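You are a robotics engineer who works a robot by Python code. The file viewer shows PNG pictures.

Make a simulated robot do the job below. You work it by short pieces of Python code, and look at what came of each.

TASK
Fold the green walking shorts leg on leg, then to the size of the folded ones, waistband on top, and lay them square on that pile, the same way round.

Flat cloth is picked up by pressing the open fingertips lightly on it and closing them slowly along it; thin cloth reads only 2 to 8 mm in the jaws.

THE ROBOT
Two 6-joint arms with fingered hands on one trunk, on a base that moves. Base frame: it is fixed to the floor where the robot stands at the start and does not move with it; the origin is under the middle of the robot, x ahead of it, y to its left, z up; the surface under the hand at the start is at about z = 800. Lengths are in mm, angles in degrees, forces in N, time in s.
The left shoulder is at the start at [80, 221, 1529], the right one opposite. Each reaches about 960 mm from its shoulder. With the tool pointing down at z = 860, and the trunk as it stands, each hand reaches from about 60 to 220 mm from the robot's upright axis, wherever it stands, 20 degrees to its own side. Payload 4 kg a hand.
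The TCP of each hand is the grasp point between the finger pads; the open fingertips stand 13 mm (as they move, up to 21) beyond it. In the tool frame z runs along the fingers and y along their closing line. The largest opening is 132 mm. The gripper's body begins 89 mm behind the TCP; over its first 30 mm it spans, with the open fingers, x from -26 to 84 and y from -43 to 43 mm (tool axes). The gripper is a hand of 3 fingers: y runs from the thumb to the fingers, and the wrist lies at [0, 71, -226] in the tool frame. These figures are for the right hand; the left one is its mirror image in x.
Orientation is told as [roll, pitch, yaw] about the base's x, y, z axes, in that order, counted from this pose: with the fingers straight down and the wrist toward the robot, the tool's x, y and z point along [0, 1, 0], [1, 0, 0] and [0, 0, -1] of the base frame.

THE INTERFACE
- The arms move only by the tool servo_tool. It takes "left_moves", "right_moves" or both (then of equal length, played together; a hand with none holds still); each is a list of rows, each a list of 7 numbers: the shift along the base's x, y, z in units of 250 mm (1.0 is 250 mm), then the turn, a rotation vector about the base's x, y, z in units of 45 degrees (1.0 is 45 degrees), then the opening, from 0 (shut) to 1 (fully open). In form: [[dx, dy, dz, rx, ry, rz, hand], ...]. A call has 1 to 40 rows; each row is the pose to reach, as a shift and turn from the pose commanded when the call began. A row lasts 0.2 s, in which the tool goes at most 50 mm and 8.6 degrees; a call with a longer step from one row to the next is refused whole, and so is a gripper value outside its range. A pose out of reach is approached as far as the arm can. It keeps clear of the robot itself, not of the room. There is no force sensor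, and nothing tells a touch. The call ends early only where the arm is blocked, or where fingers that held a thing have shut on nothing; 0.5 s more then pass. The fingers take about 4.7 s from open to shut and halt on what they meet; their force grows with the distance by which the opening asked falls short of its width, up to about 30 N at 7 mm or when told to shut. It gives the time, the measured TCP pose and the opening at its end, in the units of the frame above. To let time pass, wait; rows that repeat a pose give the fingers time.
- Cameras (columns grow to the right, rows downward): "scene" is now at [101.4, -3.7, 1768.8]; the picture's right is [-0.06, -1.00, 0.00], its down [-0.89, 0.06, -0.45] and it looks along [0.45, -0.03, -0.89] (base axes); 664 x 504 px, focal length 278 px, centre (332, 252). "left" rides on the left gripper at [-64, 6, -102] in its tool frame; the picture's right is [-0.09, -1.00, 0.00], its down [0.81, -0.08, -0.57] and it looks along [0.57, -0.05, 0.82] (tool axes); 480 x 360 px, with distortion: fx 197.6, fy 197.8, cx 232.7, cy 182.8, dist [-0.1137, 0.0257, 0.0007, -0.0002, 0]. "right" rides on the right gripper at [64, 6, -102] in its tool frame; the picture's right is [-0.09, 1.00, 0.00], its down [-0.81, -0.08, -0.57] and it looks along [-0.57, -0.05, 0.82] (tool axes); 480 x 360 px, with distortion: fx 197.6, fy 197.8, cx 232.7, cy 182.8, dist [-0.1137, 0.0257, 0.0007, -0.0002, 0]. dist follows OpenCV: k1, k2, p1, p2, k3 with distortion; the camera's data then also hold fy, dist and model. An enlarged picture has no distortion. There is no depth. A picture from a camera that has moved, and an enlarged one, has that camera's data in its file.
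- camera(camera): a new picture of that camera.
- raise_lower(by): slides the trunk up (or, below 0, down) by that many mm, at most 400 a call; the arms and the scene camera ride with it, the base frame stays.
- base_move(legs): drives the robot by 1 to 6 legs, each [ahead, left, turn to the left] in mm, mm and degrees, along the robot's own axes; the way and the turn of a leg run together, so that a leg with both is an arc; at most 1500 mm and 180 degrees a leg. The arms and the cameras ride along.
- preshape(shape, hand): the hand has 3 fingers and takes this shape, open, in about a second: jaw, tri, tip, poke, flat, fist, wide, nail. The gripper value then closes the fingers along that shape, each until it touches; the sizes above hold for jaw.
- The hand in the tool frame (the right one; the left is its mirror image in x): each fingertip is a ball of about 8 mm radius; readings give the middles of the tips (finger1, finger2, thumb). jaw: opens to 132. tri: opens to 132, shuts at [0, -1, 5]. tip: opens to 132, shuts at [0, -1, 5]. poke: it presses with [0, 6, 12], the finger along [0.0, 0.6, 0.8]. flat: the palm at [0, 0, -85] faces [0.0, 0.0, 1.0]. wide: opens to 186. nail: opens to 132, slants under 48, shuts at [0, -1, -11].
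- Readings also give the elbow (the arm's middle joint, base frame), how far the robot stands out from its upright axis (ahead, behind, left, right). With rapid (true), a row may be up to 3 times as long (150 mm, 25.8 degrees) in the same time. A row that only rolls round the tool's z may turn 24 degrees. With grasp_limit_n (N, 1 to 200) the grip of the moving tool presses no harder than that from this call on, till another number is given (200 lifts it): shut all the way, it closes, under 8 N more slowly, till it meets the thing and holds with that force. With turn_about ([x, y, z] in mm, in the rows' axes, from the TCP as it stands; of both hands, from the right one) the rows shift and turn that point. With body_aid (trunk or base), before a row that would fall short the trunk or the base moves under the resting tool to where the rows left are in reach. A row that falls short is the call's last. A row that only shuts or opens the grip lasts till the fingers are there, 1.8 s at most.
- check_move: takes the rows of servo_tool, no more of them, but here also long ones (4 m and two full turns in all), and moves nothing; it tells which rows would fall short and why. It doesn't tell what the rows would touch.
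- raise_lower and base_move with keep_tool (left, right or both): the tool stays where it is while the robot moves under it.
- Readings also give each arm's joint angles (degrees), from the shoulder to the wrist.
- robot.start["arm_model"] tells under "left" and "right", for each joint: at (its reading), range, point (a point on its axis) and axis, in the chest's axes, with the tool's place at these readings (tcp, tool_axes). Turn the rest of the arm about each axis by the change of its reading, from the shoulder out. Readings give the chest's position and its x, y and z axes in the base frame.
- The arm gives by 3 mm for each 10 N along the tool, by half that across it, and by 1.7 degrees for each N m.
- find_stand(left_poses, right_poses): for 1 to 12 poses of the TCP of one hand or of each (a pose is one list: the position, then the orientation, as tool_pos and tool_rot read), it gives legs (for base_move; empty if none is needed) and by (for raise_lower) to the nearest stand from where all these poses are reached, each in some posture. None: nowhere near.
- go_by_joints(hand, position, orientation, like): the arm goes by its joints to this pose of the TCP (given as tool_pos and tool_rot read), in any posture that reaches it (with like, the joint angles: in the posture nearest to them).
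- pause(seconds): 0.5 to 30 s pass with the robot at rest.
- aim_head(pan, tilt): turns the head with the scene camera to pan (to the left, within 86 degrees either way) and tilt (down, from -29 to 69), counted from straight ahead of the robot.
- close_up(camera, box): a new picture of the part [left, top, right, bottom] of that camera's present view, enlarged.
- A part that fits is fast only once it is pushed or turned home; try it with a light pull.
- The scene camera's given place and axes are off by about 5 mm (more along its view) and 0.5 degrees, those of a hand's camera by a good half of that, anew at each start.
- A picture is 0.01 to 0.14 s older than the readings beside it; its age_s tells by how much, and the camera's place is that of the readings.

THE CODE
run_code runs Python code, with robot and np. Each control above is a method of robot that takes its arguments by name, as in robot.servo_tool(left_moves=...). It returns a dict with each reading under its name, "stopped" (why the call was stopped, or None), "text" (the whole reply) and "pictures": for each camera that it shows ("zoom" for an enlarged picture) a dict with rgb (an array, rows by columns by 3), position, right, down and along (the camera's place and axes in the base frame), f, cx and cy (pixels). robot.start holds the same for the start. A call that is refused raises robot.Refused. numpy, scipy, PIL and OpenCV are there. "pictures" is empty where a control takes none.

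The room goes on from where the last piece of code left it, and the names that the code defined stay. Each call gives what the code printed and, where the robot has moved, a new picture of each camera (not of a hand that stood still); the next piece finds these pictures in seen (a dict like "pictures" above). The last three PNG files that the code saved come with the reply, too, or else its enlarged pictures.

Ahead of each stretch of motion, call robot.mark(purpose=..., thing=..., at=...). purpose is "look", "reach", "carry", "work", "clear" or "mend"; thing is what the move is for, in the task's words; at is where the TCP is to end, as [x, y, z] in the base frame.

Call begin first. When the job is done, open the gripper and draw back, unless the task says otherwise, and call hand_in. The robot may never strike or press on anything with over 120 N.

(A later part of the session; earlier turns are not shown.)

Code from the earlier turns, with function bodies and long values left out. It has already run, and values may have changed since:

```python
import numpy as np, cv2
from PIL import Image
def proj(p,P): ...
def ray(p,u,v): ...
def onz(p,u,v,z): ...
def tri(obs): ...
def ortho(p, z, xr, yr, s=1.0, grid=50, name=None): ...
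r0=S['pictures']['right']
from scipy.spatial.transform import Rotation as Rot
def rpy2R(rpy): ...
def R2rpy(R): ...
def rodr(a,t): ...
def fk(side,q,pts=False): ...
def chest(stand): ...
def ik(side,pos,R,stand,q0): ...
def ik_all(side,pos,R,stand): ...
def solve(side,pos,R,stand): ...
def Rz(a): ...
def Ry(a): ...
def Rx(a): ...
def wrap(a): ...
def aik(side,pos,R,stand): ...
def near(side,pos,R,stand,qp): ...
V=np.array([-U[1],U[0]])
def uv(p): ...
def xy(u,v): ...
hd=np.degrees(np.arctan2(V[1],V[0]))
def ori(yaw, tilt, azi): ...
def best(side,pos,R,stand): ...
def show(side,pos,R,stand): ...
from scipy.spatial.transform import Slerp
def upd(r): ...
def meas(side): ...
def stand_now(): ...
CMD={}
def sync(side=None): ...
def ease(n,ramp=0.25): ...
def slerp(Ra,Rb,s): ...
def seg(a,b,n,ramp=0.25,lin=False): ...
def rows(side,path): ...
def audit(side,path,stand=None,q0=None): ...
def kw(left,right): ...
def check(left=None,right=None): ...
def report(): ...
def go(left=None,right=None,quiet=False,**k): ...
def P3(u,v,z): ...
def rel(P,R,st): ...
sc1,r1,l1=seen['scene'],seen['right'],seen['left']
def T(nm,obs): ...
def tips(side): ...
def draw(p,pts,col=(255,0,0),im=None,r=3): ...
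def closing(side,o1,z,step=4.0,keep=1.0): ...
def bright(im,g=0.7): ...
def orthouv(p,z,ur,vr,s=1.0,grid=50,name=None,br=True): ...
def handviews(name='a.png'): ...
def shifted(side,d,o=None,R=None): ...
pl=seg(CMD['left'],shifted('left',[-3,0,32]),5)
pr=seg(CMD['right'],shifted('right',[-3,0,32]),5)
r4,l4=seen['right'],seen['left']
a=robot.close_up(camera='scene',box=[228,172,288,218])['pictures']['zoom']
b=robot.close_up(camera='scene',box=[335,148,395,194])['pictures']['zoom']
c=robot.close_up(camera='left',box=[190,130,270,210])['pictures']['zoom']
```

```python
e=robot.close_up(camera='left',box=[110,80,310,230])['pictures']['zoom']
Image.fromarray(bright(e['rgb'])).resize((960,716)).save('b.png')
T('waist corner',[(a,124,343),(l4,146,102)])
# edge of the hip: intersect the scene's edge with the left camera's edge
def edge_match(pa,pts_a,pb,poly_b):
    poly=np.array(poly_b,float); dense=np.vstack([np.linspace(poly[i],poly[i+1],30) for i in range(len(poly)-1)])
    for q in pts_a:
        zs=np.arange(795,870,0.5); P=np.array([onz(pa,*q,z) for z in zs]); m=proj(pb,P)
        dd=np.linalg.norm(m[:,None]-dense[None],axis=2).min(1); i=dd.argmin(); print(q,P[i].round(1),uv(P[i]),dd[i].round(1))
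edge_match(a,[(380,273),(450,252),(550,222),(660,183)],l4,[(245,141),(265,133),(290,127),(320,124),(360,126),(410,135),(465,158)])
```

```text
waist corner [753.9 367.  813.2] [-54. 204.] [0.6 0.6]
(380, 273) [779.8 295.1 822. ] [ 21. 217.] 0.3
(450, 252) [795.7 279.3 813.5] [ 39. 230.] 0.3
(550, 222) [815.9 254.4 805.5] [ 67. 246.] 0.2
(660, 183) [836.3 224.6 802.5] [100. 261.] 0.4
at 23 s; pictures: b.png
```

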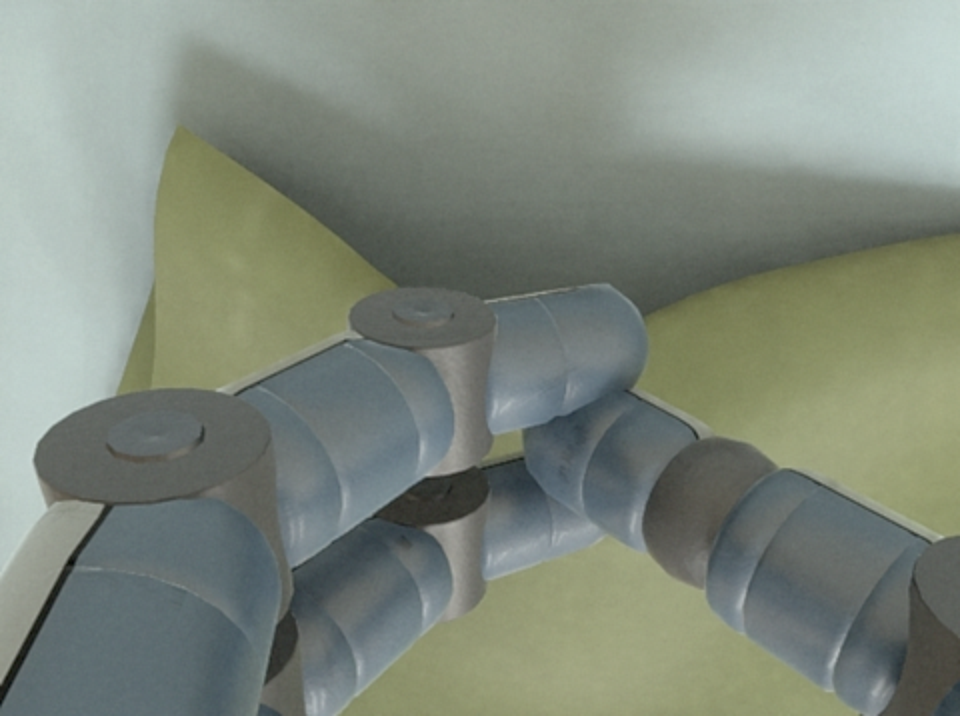

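```python
robot.mark(purpose='mend',thing='hem corner of the far leg, grip anew',at=[float(x) for x in P3(343,296,815)])
RR=ori(hd-88,0,hd)
p1=seg(CMD['right'],(P3(343,296,836),RR,56),10)
p2=seg(p1[-1],(P3(343,296,815),RR,56),4)
pr=p1+p2
audit('right',pr)
print(robot.check_move(**kw(None,pr))['text'])
```

```text
right row 13 out of reach
right margin 17 reach 1 maxdq 5 elbow z 1071 step 7 mm 0.9 deg end q [ -1.  60.  19.  40. -82.  82.]
every row is in reach
right fingertips at the last pose, as now bent (base frame): [[922.0, -2.0, 813.0], [899.0, -9.0, 812.0], [911.0, -12.0, 815.0]]
at 23 s; pictures: scene
```

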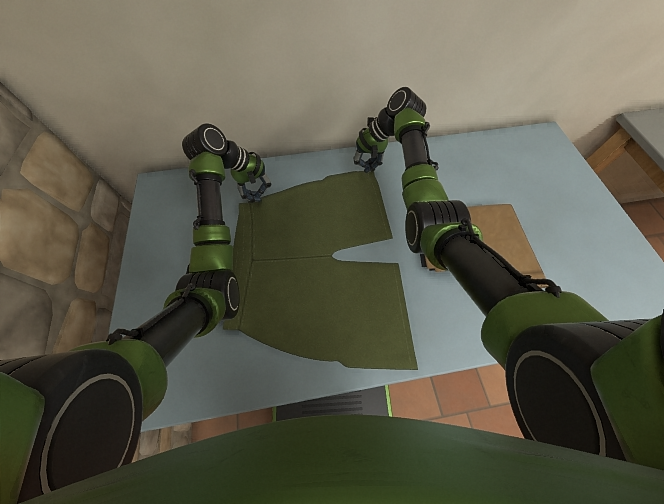

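```python
RR=ori(hd-93,1.5,hd)
p1=seg(CMD['right'],(P3(343,294,836),RR,56),11)
p2=seg(p1[-1],(P3(343,294,815),RR,56),4)
pr=p1+p2
audit('right',pr)
r=go(None,pr)
print([t.round(1) for t in tips('right')])
```

```text
right margin 24 reach 13 maxdq 2 elbow z 1070 step 7 mm 0.9 deg end q [ -1.  52.  34.  40. -84.  89.]
left [759.7 298.6 846.3] [-0.2, -0.2, 121.5] err [-1.2 -0.  -0.2] rot err 0.3 open 2.9 [[-11.6, 2.4, 1.7], [12.8, 2.6, 2.5], [0.2, 0.4, -1.6]]
right [909.6  -9.5 816.6] [1.6, 0.0, -83.6] err [1.  0.3 1.6] rot err 0.2 open 55.4 [[11.7, 36.6, 4.6], [-11.0, 35.5, 4.8], [0.2, -37.0, 4.4]]
stand (148.4, 8.1, 9.0, 1299.3) t 27.0 stopped None
[array([925.4, -44.6, 812.3]), array([902.8, -46. , 811.5]), array([905.8,  27.3, 812.2])]
at 27 s; pictures: scene, right
```

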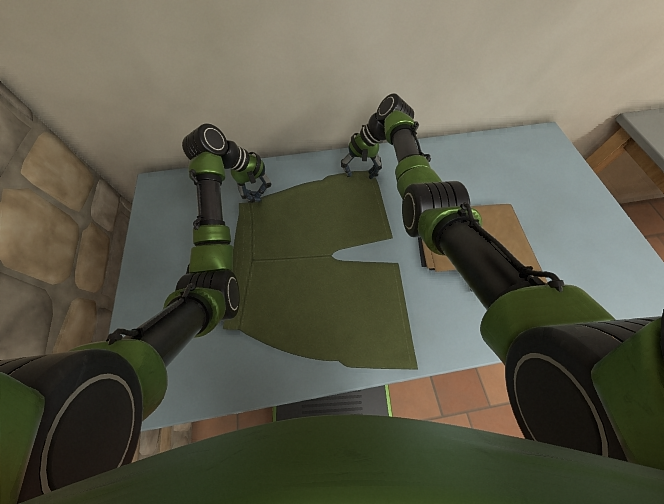

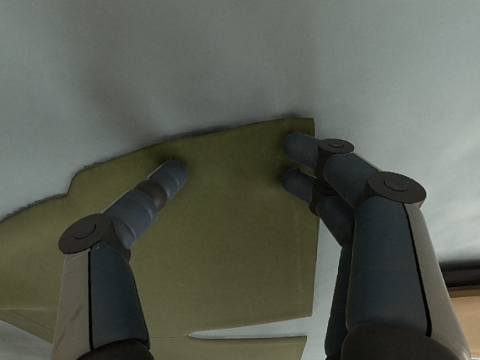

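```python
pr=closing('right',20,815,keep=0.2)
p,R,o=pr[-1]
for o_,z in ((16,814.8),(12,814.5),(8,814.3),(4,814),(0,814),(0,814),(0,814)):
    pr.append((np.r_[p[:2],z],R,o_))
r=go(None,pr)
handviews()
```

```text
left [760.  298.6 846.3] [-0.2, -0.2, 121.5] err [-0.9 -0.  -0.2] rot err 0.3 open 2.9 [[-11.6, 2.4, 1.7], [12.8, 2.6, 2.5], [0.2, 0.4, -1.6]]
right [909.2  -5.9 814.9] [1.7, 0.1, -83.5] err [1.  0.3 0.9] rot err 0.2 open 11.9 [[11.4, 7.2, 3.7], [-12.9, 10.4, 2.8], [0.6, -8.0, 1.2]]
stand (148.4, 8.1, 9.0, 1299.3) t 32.7 stopped None
at 33 s; pictures: scene, right, a.png
```

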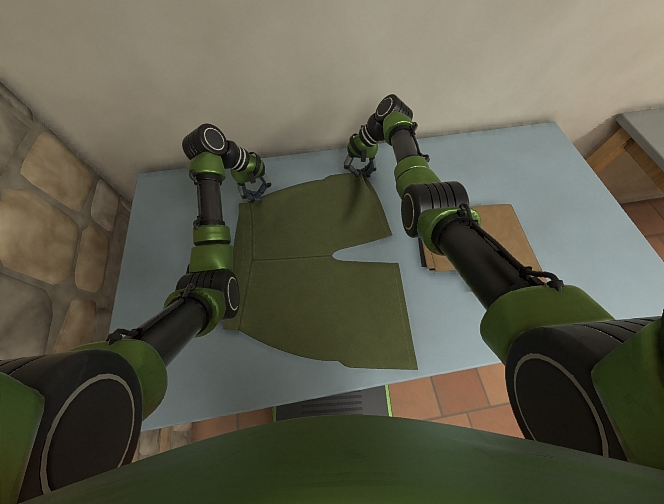

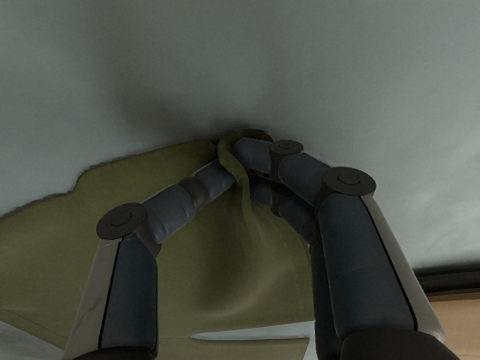

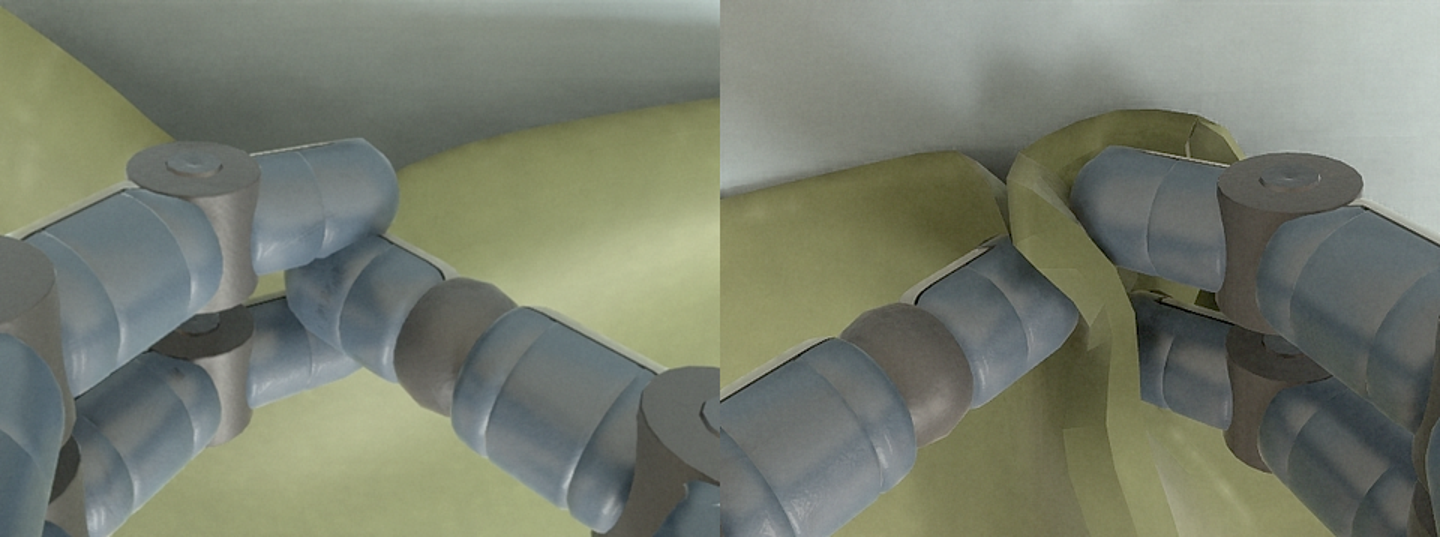

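```python
for s in('left','right'): print(s,uv(CMD[s][0]),CMD[s][0][2])
RL0=CMD['left'][1]; RR0=CMD['right'][1]
def lean(R,t,azi=None):
    azi=hd if azi is None else azi
    return Rz(azi)@Ry(-t)@Rz(-azi)@R
uL,uR=14,339
def arc(u,R0_,r0,r1,th0,th1,t0,t1,n,zc=815,ramp=0.25):
    out=[]
    for s in ease(n,ramp):
        th=np.radians(th0+(th1-th0)*s); r=r0+(r1-r0)*s
        out.append((P3(u,2+r*np.cos(th),zc+r*np.sin(th)),lean(R0_,t0+(t1-t0)*s),0))
    return out
for back in (160,200,240):
  for tt in (35,50):
    thR=np.degrees(np.arccos(back/2/276)); thL=np.degrees(np.arccos(back/2/186))
    a1=arc(uR,RR0,291,276,0,thR,0,tt,12); b1=arc(uL,RL0,194,186,9,thL,0,tt,12)
    print('back',back,'tilt',tt,round(thL),round(thR))
    qR=audit('right',a1); qL=audit('left',b1)
    st=stand_now(); st=(st[0]-back*V[0],st[1]-back*V[1],st[2],st[3])
    a2=arc(uR,RR0,276,280,180-thR,172,tt,62,12); b2=arc(uL,RL0,186,186,180-thL,170,tt,62,12)
    audit('right',a2,st,qR); audit('left',b2,st,qL)
```

```text
left [ 14. 199.] 846.5
right [339. 294.] 814.0
back 160 tilt 35 65 73
right margin 4 reach 19 maxdq 13 elbow z 956 step 41 mm 3.9 deg end q [  -3.   19.  139.   42. -111.  114.]
left margin 10 reach 140 maxdq 6 elbow z 925 step 21 mm 3.9 deg end q [  6.   1. 137.  41. -89. 112.]
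right margin -10 reach 368 maxdq 13 elbow z 923 step 35 mm 3.0 deg end q [-13. -53. 134.  69. -31.  33.]
left margin 5 reach 325 maxdq 11 elbow z 923 step 20 mm 3.0 deg end q [ 13. -38. 126.  81. -50.  39.]
back 160 tilt 50 65 73
right margin 2 reach 20 maxdq 14 elbow z 932 step 41 mm 5.6 deg end q [ -3.   7. 145.  38. -96. 100.]
left margin 9 reach 141 maxdq 7 elbow z 922 step 21 mm 5.6 deg end q [  7. -10. 138.  46. -71.  96.]
right margin -9 reach 368 maxdq 10 elbow z 922 step 35 mm 1.3 deg end q [-13. -53. 134.  69. -31.  33.]
left margin 7 reach 325 maxdq 8 elbow z 924 step 20 mm 1.3 deg end q [ 13. -38. 126.  81. -50.  39.]
back 200 tilt 35 57 69
right margin 6 reach 19 maxdq 12 elbow z 958 step 38 mm 3.9 deg end q [  -3.   19.  135.   41. -109.  112.]
left margin 15 reach 140 maxdq 6 elbow z 926 step 18 mm 3.9 deg end q [  6.   3. 132.  41. -86. 110.]
right margin -5 reach 360 maxdq 11 elbow z 924 step 33 mm 3.0 deg end q [ -8. -46. 132.  64. -38.  38.]
left margin 11 reach 310 maxdq 10 elbow z 922 step 17 mm 3.0 deg end q [ 10. -31. 123.  77. -48.  44.]
back 200 tilt 50 57 69
right margin 6 reach 20 maxdq 14 elbow z 934 step 38 mm 5.6 deg end q [ -3.   8. 141.  38. -94.  98.]
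left margin 13 reach 141 maxdq 7 elbow z 922 step 18 mm 5.6 deg end q [  7.  -8. 134.  46. -69.  94.]
right margin -4 reach 360 maxdq 9 elbow z 923 step 33 mm 1.3 deg end q [ -8. -46. 132.  64. -38.  38.]
left margin 12 reach 310 maxdq 7 elbow z 923 step 17 mm 1.3 deg end q [ 10. -31. 123.  77. -48.  44.]
back 240 tilt 35 50 64
right margin 8 reach 19 maxdq 12 elbow z 960 step 36 mm 3.9 deg end q [  -2.   20.  132.   41. -107.  110.]
left margin 19 reach 140 maxdq 5 elbow z 928 step 15 mm 3.9 deg end q [  6.   4. 128.  41. -84. 108.]
right margin 1 reach 347 maxdq 10 elbow z 922 step 30 mm 3.0 deg end q [ -6. -39. 130.  61. -41.  43.]
left margin 16 reach 291 maxdq 9 elbow z 922 step 14 mm 3.0 deg end q [  9. -25. 119.  74. -47.  48.]
back 240 tilt 50 50 64
right margin 10 reach 20 maxdq 13 elbow z 936 step 36 mm 5.6 deg end q [ -3.   9. 137.  38. -91.  97.]
left margin 17 reach 140 maxdq 6 elbow z 922 step 15 mm 5.6 deg end q [  6.  -6. 130.  47. -67.  92.]
right margin 1 reach 347 maxdq 8 elbow z 922 step 30 mm 1.3 deg end q [ -6. -39. 130.  61. -41.  43.]
left margin 17 reach 291 maxdq 6 elbow z 922 step 14 mm 1.3 deg end q [  9. -25. 119.  74. -47.  48.]
at 33 s; pictures: none, as the robot has not moved
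```

```python
print([onz(r0,*p,0).round() for p in [(35,242),(42,282),(55,299)]])
print([onz(l1,*p,0).round() for p in [(243,305),(279,309),(250,322)]])
print([onz(r1,*p,0).round() for p in [(5,305),(25,325),(55,330)]])
A=ortho(r0,0,(-1500,500),(-2000,500),0.3,250); B=ortho(l1,0,(-1500,500),(-1200,1300),0.3,250)
Image.fromarray(np.hstack([A,B])).save('a.png')
```

```text
[array([-1422., -1390.,     0.]), array([-1941., -2154.,     0.]), array([-2094., -2620.,     0.])]
[array([-1331., -1361.,     0.]), array([-1156., -1845.,     0.]), array([-1756., -1832.,     0.])]
[array([-1608.,  2426.,     0.]), array([-2088.,  2411.,     0.]), array([-2160.,  2044.,     0.])]
at 33 s; pictures: a.png
```

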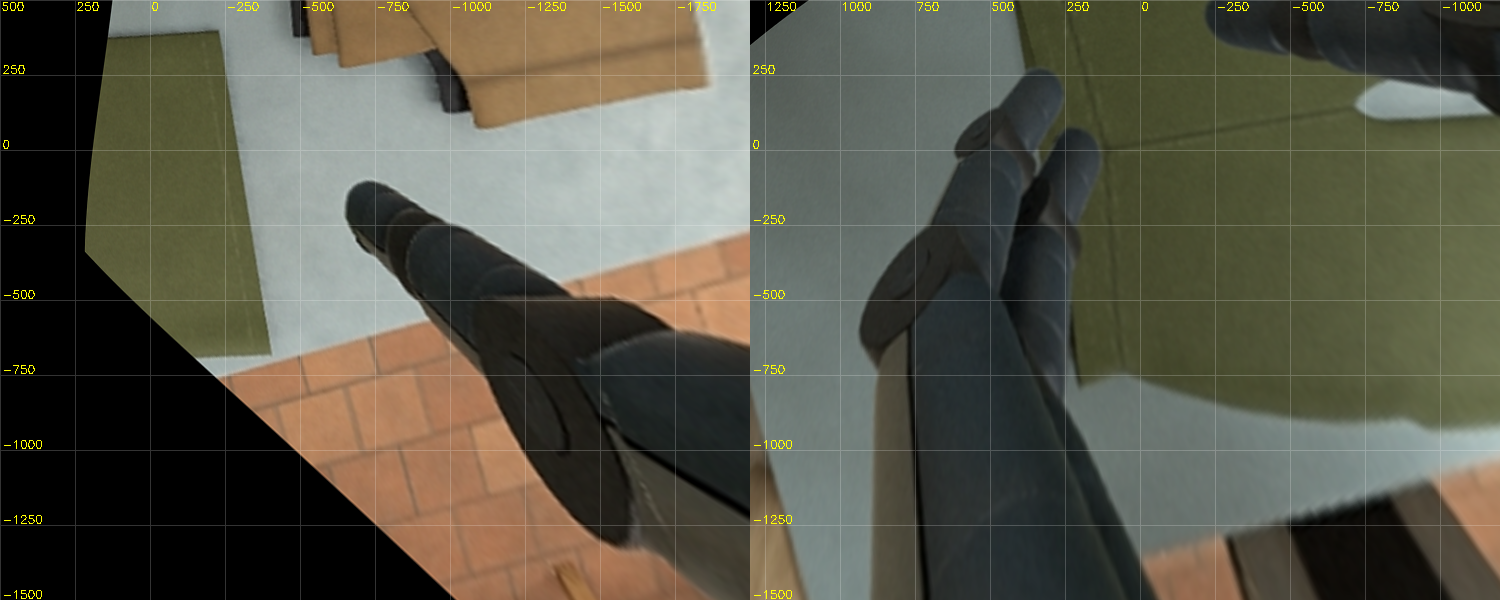

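```python
robot.mark(purpose='work',thing='fold the green walking shorts leg on leg',at=[float(x) for x in P3(339,-285,850)])
a1=arc(uR,RR0,291,275,0,63.5,0,32,15); b1=arc(uL,RL0,198,187,9,46,0,32,15)
audit('right',a1); audit('left',b1)
rr=robot.check_move(**kw(b1,a1)); print(rr['text'])
if 'every row is in reach' in rr['text']:
    r=go(b1,a1)
```

```text
right margin 6 reach 17 maxdq 10 elbow z 965 step 28 mm 2.8 deg end q [  -2.   22.  129.   41. -109.  112.]
left margin 21 reach 135 maxdq 4 elbow z 931 step 11 mm 2.8 deg end q [  5.   6. 125.  40. -86. 110.]
every row is in reach
left fingertips at the last pose, as now bent (base frame): [[703.0, 296.0, 953.0], [686.0, 284.0, 941.0], [693.0, 288.0, 951.0]]
right fingertips at the last pose, as now bent (base frame): [[754.0, -41.0, 1064.0], [734.0, -45.0, 1051.0], [741.0, -26.0, 1059.0]]
left [694.2 288.2 949.3] [-30.1, 11.3, 118.4] err [-0.2  0.2 -0.2] rot err 0.2 open 2.9 [[-11.6, 2.4, 1.7], [12.8, 2.6, 2.5], [0.2, 0.4, -1.6]]
right [ 741.4  -34.  1060. ] [33.4, 1.7, -83.0] err [ 0.5 -0.2 -1.1] rot err 0.1 open 11.9 [[11.4, 7.2, 3.7], [-12.5, 8.6, 3.0], [-0.3, -8.1, 0.3]]
stand (148.4, 8.1, 9.0, 1299.2) t 36.3 stopped None
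at 36 s; pictures: scene, right, left
```

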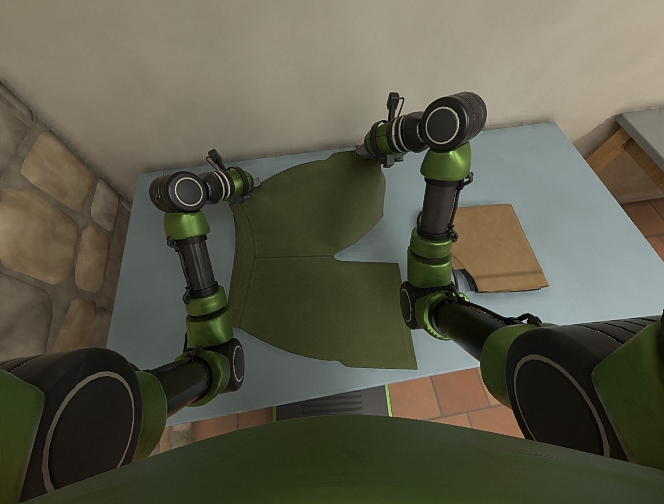

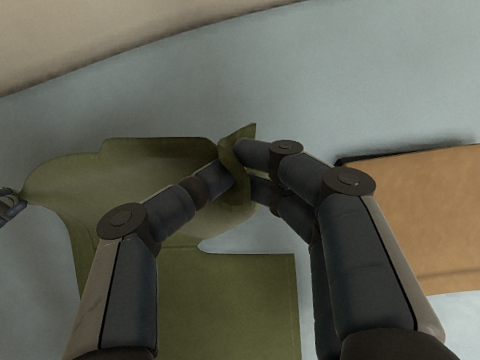

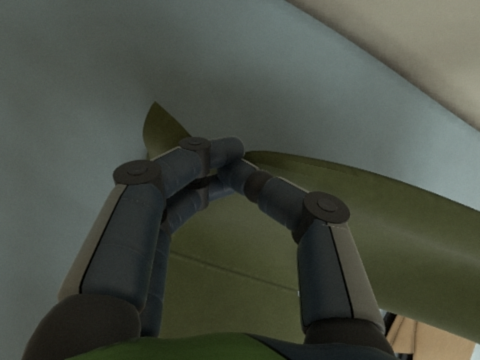

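```python
PZ=robot.close_up(camera='scene',box=[430,190,570,305])['pictures']['zoom']
Image.fromarray(PZ['rgb']).save('a.png')
r=upd(robot.base_move(legs=[[-260,0,0]])); sync(); report()
for s in('left','right'): print(s,uv(CMD[s][0]),CMD[s][0][2])
```

```text
left [437.4 246.5 949.1] [-30.1, 11.3, 118.4] err [0. 0. 0.] rot err 0.0 open 2.9 [[-11.6, 2.4, 1.7], [12.8, 2.6, 2.5], [0.2, 0.4, -1.6]]
right [ 484.6  -75.6 1060.1] [33.3, 1.7, -83.0] err [0. 0. 0.] rot err 0.0 open 11.9 [[11.4, 7.2, 3.7], [-12.5, 8.6, 3.0], [-0.3, -8.1, 0.3]]
stand (-110.9, -36.6, 9.3, 1299.2) t 41.5 stopped None
left [  12. -128.] 949.1
right [ 338. -135.] 1060.1
at 42 s; pictures: scene, right, left, a.png
```

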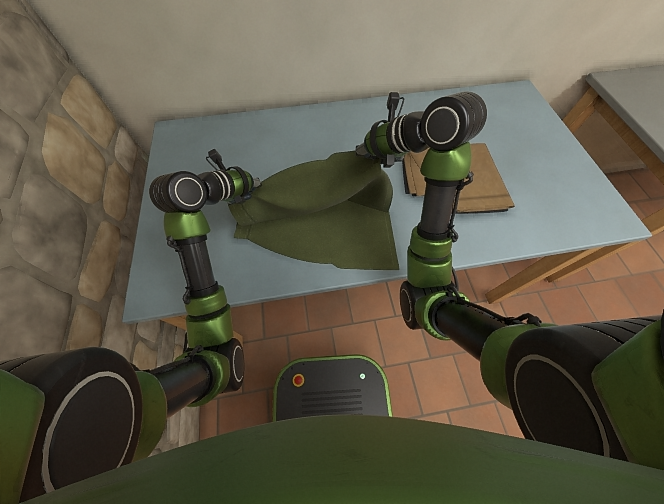

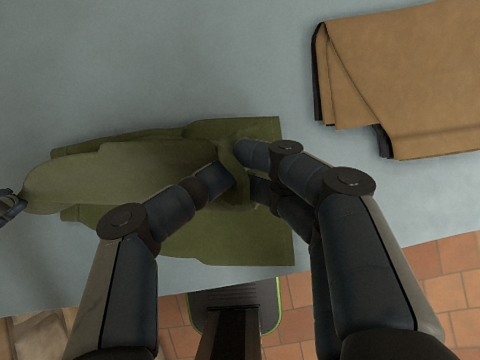

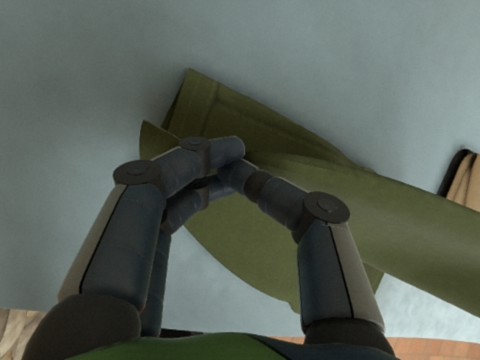

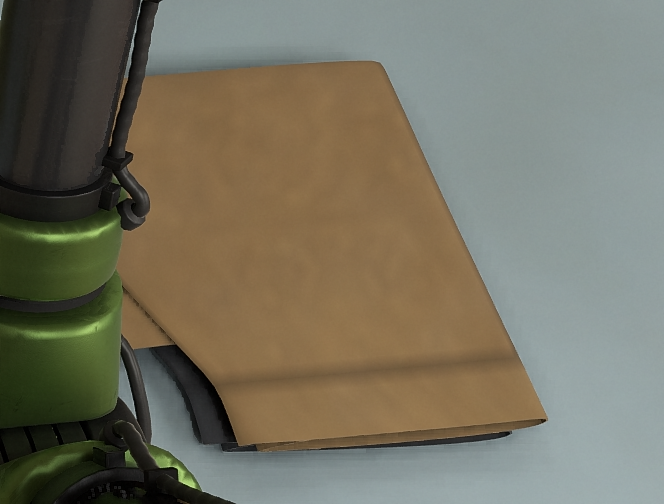

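```python
r5,l5,sc5=seen['right'],seen['left'],seen['scene']
a=robot.close_up(camera='scene',box=[215,130,415,282])['pictures']['zoom']
Image.fromarray(bright(a['rgb'])).resize((1062,806)).save('a.png')
b=robot.close_up(camera='right',box=[0,70,320,310])['pictures']['zoom']
Image.fromarray(bright(b['rgb'])).resize((960,716)).save('b.png')
orthouv(a,805,(-120,480),(-350,150),1.5,50,'c.png');
```

```text
at 43 s; pictures: a.png, b.png, c.png
```

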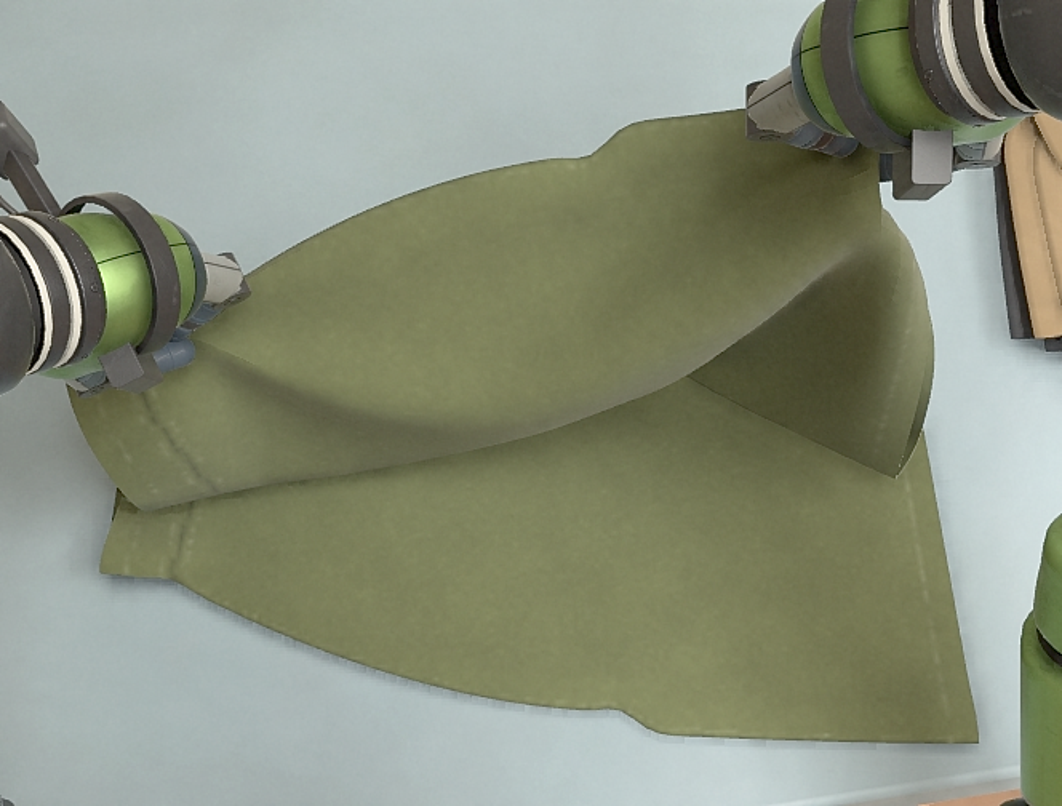

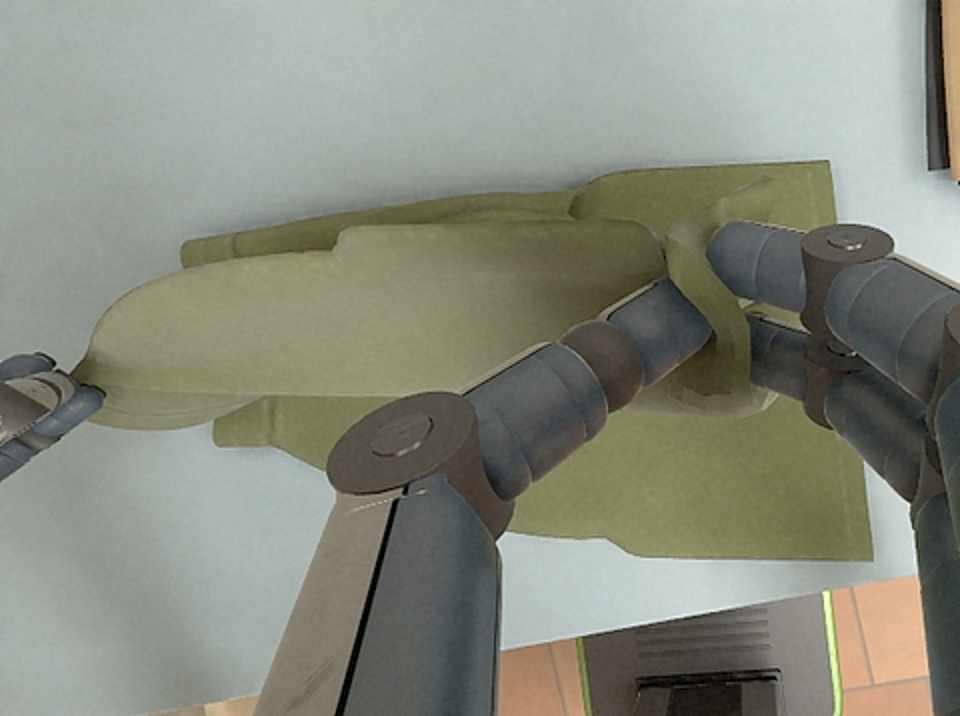

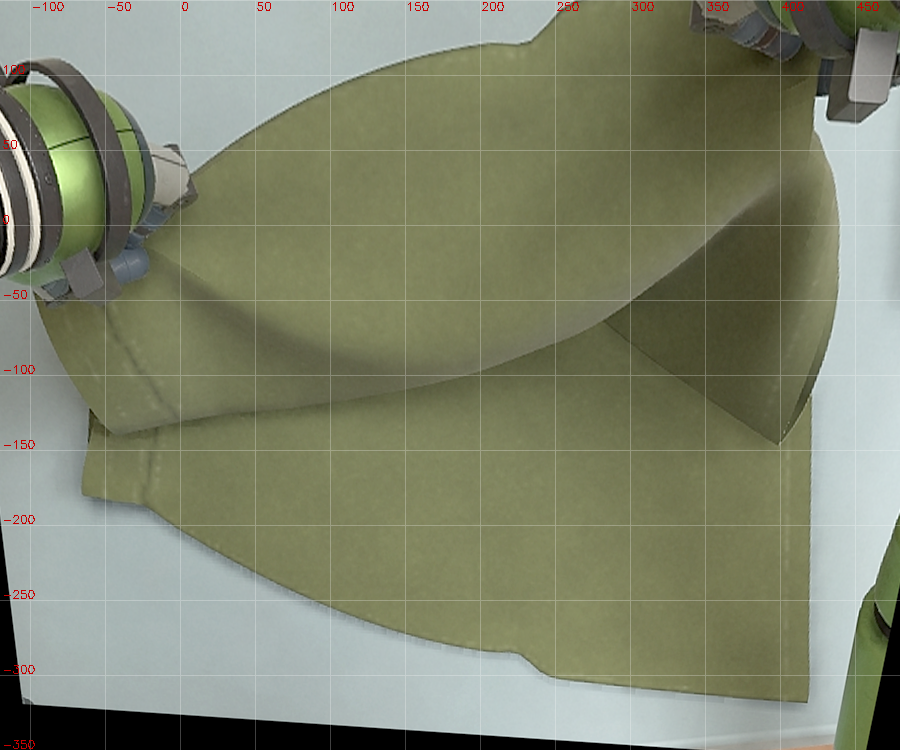

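```python
def T3(nm,obs):
    X,e=tri(obs); print(nm,uv(X),round(X[2]),np.round(e,1)); return X
T3('notch',[(a,592/1.6,157/1.6),(b,335/2,250/2)])
T3('notch2',[(a,632/1.6,123/1.6),(b,343/2,229/2)])
for nm,p in dict(foldwaist=(183,243),foldband=(235,236),foldmid=(400,203),crotch=(572,193),inner=(830,161),nearhem=(873,560),nearwaist=(214,443)).items():
    print(nm,uv(onz(b,p[0]/2,p[1]/2,808)))
print('left cam',[uv(onz(l5,*p,810)) for p in [(189,69),(219,82),(300,126),(358,166),(299,312)]])
for z in (808,820,840,860): print(z,uv(onz(a,897/1.6,477/1.6,z)),uv(onz(a,690/1.6,378/1.6,z)))
c=robot.close_up(camera='left',box=[120,50,480,330])['pictures']['zoom']
Image.fromarray(bright(c['rgb'])).resize((960,716)).save('b.png')
for t in (62,75,90):
    for z in (850,900):
        print(t,z,show('right',P3(339,-280,z),lean(RR0,t),stand_now()),show('left',P3(14,-185,z),lean(RL0,t),stand_now()))
```

```text
notch [ 225. -102.] 1028 [1.3 1.3]
notch2 [ 243. -101.] 1047 [1.3 1.3]
foldwaist [-81. -25.]
foldband [-37. -26.]
foldmid [100. -19.]
crotch [232. -30.]
inner [418. -34.]
nearhem [ 416. -319.]
nearwaist [ -80. -183.]
left cam [array([-57., -24.]), array([-16., -21.]), array([113., -20.]), array([242., -27.]), array([ 249., -293.])]
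808 [ 399. -148.] [284. -68.]
820 [ 396. -156.] [282. -77.]
840 [ 391. -168.] [280. -92.]
860 [ 385. -181.] [ 278. -107.]
62 850 [ -5. -36. 128.  60. -42.  44.] m19 r337 el[-180. -289.  973.] [  8. -22. 117.  73. -47.  50.] m29 r282 el[-166.  164.  937.]
62 900 [ -5. -36. 136.  53. -47.  54.] m10 r382 el[-180. -289.  973.] [  8. -21. 125.  66. -50.  61.] m21 r323 el[-163.  165.  936.]
75 850 [ -6. -37. 120.  85. -35.  11.] m26 r298 el[-187. -293.  978.] [  8. -23. 110.  96. -45.  20.] m37 r246 el[-174.  161.  939.]
75 900 [ -6. -39. 129.  75. -36.  24.] m17 r345 el[-195. -295.  983.] [  8. -24. 119.  88. -45.  32.] m28 r289 el[-179.  159.  941.]
90 850 [ -6. -35. 109. 116. -39. -29.] m30 r243 el[-176. -290.  971.] [  8. -21.  98. 119. -53. -11.] m45 r194 el[-162.  165.  935.]
90 900 [ -6. -38. 119. 108. -36. -18.] m27 r291 el[-190. -294.  980.] [  8. -23. 108. 113. -49.  -2.] m38 r238 el[-173.  161.  939.]
at 43 s; pictures: b.png
```

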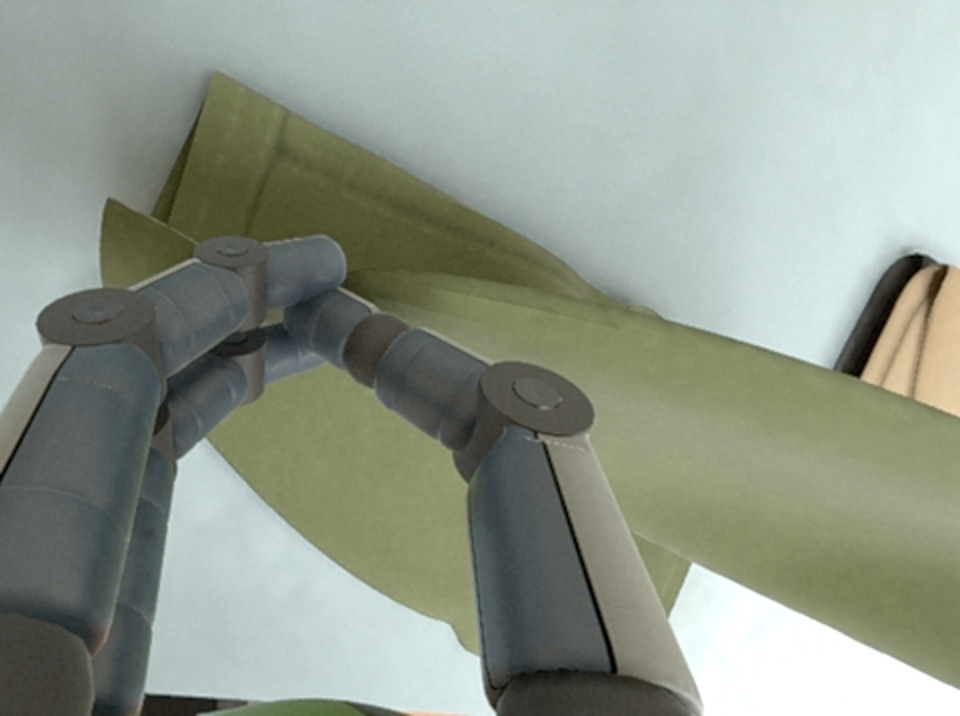

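```python
robot.mark(purpose='mend',thing='crease of the shorts rolled past the centre seam, hang the leg straight again',at=[float(x) for x in P3(339,12,1092)])
aR=(P3(339,12,1092),lean(RR0,45),0); aL=(P3(14,18,997),lean(RL0,45),0)
pr=seg(CMD['right'],aR,9); pl=seg(CMD['left'],aL,9)
rr=check(pl,pr)
if 'every row is in reach' in rr['text']:
    r=go(pl,pr)
```

```text
left margin 24 reach 218 maxdq 3 elbow z 932 step 23 mm 1.9 deg end q [  4.  22. 104.  43. -71.  99.]
right margin 7 reach 235 maxdq 3 elbow z 967 step 22 mm 1.9 deg end q [ -2.  33. 108.  39. -90.  96.]
every row is in reach
left fingertips at the last pose, as now bent (base frame): [[590.0, 277.0, 1003.0], [576.0, 265.0, 987.0], [581.0, 269.0, 998.0]]
right fingertips at the last pose, as now bent (base frame): [[641.0, -59.0, 1098.0], [625.0, -62.0, 1081.0], [629.0, -44.0, 1092.0]]
left [582.3 269.1 996.9] [-42.9, 15.4, 115.4] err [ 0.2 -0.1 -0.1] rot err 0.1 open 2.9 [[-11.6, 2.4, 1.7], [12.8, 2.6, 2.5], [0.2, 0.4, -1.6]]
right [ 630.3  -52.1 1091.6] [46.5, 2.1, -82.6] err [ 0.5  0.3 -0.4] rot err 0.1 open 11.9 [[11.4, 7.2, 3.7], [-12.5, 8.6, 3.0], [-0.3, -8.1, 0.3]]
stand (-110.9, -36.6, 9.3, 1299.2) t 45.1 stopped None
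at 45 s; pictures: scene, right, left
```

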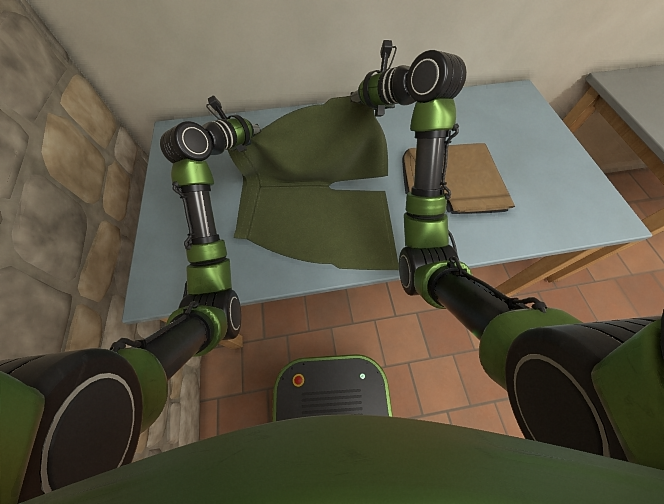

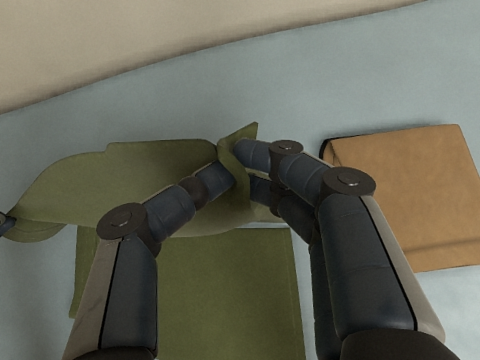

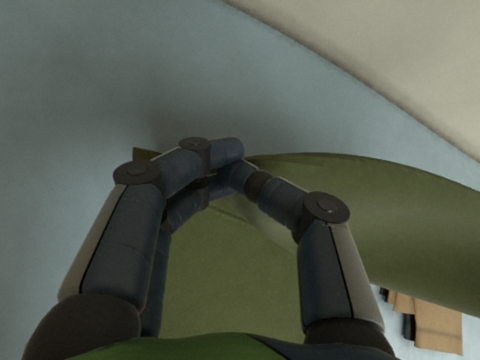

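```python
r6,l6,sc6=seen['right'],seen['left'],seen['scene']
a=robot.close_up(camera='scene',box=[195,90,435,282])['pictures']['zoom']
Image.fromarray(bright(a['rgb'])).resize((1062,806)).save('a.png')
b=robot.close_up(camera='right',box=[0,110,330,358])['pictures']['zoom']
Image.fromarray(bright(b['rgb'])).resize((960,716)).save('b.png')
orthouv(a,805,(-120,480),(-350,150),1.5,50,'c.png');
```

```text
at 48 s; pictures: a.png, b.png, c.png
```

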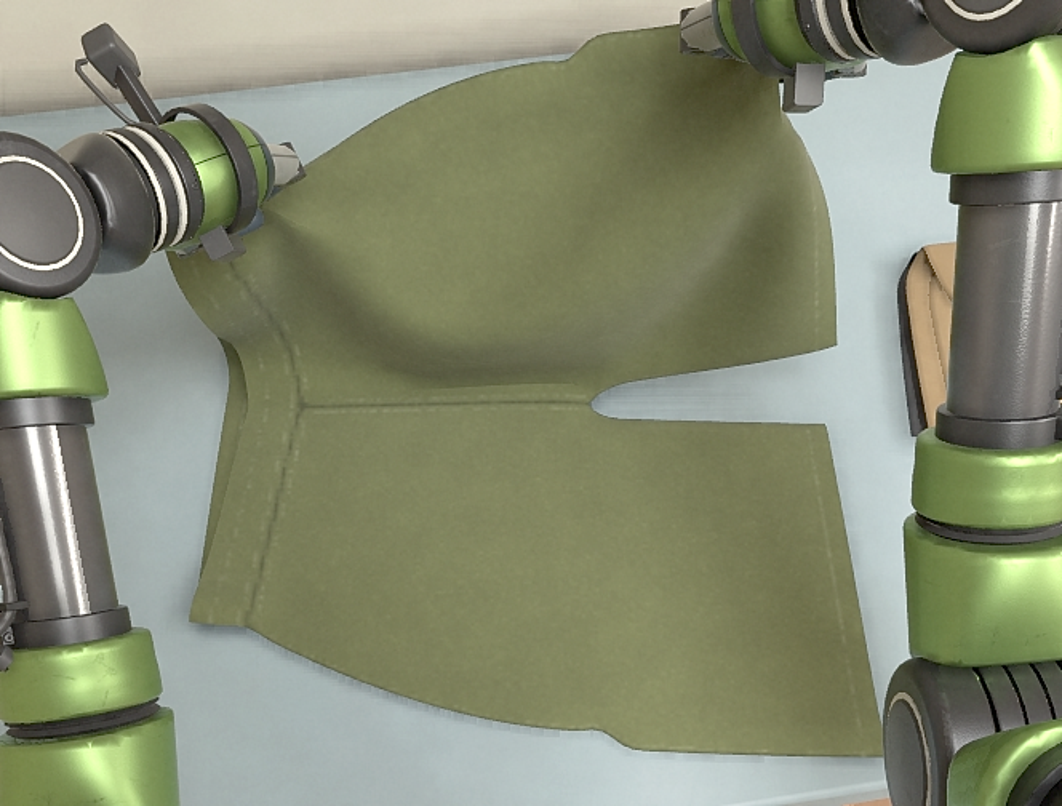

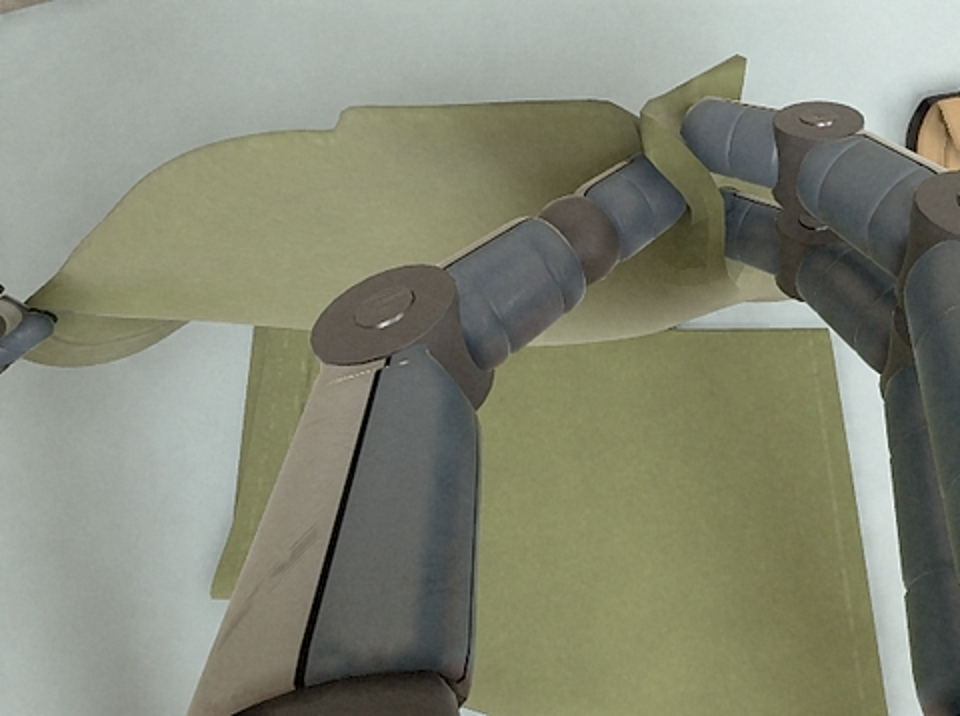

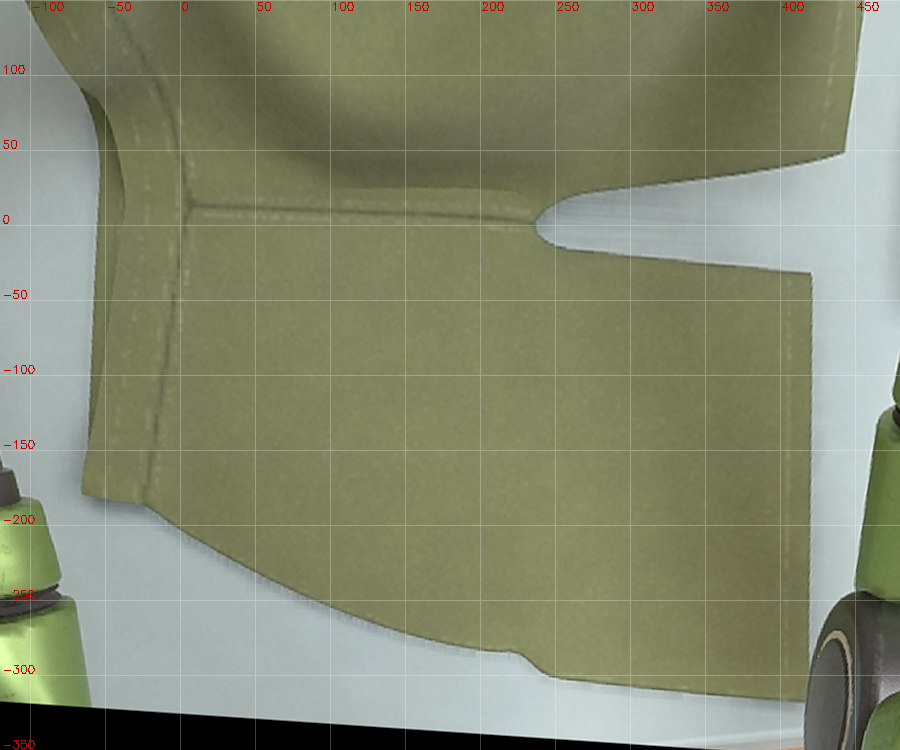

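```python
from scipy.interpolate import PchipInterpolator
def curve(way,n,ts=None,ramp=0.2):
    """way: list of (pos,R,open) incl. start"""
    P=np.array([w[0] for w in way],float)
    if ts is None:
        d=np.r_[0,np.cumsum(np.linalg.norm(np.diff(P,axis=0),axis=1))]; ts=d/d[-1]
    f=PchipInterpolator(ts,P,axis=0); sl=Slerp(ts,Rot.from_matrix([w[1] for w in way])); O=[w[2] for w in way]
    return [(f(s),sl(min(s,1)).as_matrix(),float(np.interp(s,ts,O))) for s in ease(n,ramp)]
robot.mark(purpose='work',thing='fold the green walking shorts leg on leg',at=[float(x) for x in P3(339,-266,845)])
ts=[0,0.14,0.5,0.87,1]
wR=[CMD['right'],(P3(339,-12,1045),lean(RR0,50),0),(P3(339,-110,952),lean(RR0,66),0),(P3(339,-222,864),lean(RR0,82),0),(P3(339,-264,845),lean(RR0,85),0)]
wL=[CMD['left'],(P3(14,0,965),lean(RL0,48),0),(P3(13,-62,908),lean(RL0,56),0),(P3(12,-130,856),lean(RL0,64),0),(P3(11,-156,842),lean(RL0,66),0)]
pr=curve(wR,24,ts); pl=curve(wL,24,ts)
rr=check(pl,pr)
if 'every row is in reach' in rr['text']:
    r=go(pl,pr)
    a=robot.close_up(camera='scene',box=[215,150,435,300])['pictures']['zoom']
    Image.fromarray(bright(a['rgb'])).resize((1062,806)).save('a.png')
    orthouv(a,810,(-120,480),(-370,80),1.5,50,'c.png');
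```

```text
left margin 36 reach 219 maxdq 4 elbow z 922 step 12 mm 1.2 deg end q [  8. -18. 111.  80. -45.  41.]
right margin 25 reach 236 maxdq 11 elbow z 922 step 21 mm 2.3 deg end q [ -5. -34. 111. 106. -37. -16.]
every row is in reach
left fingertips at the last pose, as now bent (base frame): [[415.0, 251.0, 851.0], [407.0, 240.0, 830.0], [408.0, 243.0, 843.0]]
right fingertips at the last pose, as now bent (base frame): [[363.0, -106.0, 856.0], [361.0, -106.0, 832.0], [356.0, -90.0, 845.0]]
left [409.9 243.7 842.3] [-64.2, 20.1, 108.8] err [-0.1  0.3  0.3] rot err 0.2 open 2.9 [[-11.6, 2.4, 1.7], [12.8, 2.6, 2.5], [0.2, 0.4, -1.6]]
right [357.1 -98.1 845.4] [86.5, 2.8, -80.6] err [-0.5 -0.2  0.4] rot err 0.2 open 11.5 [[11.4, 7.2, 3.7], [-12.5, 8.6, 3.0], [-0.3, -8.1, 0.3]]
stand (-110.8, -36.6, 9.3, 1299.2) t 53.2 stopped None
at 53 s; pictures: scene, right, left, a.png, c.png
```

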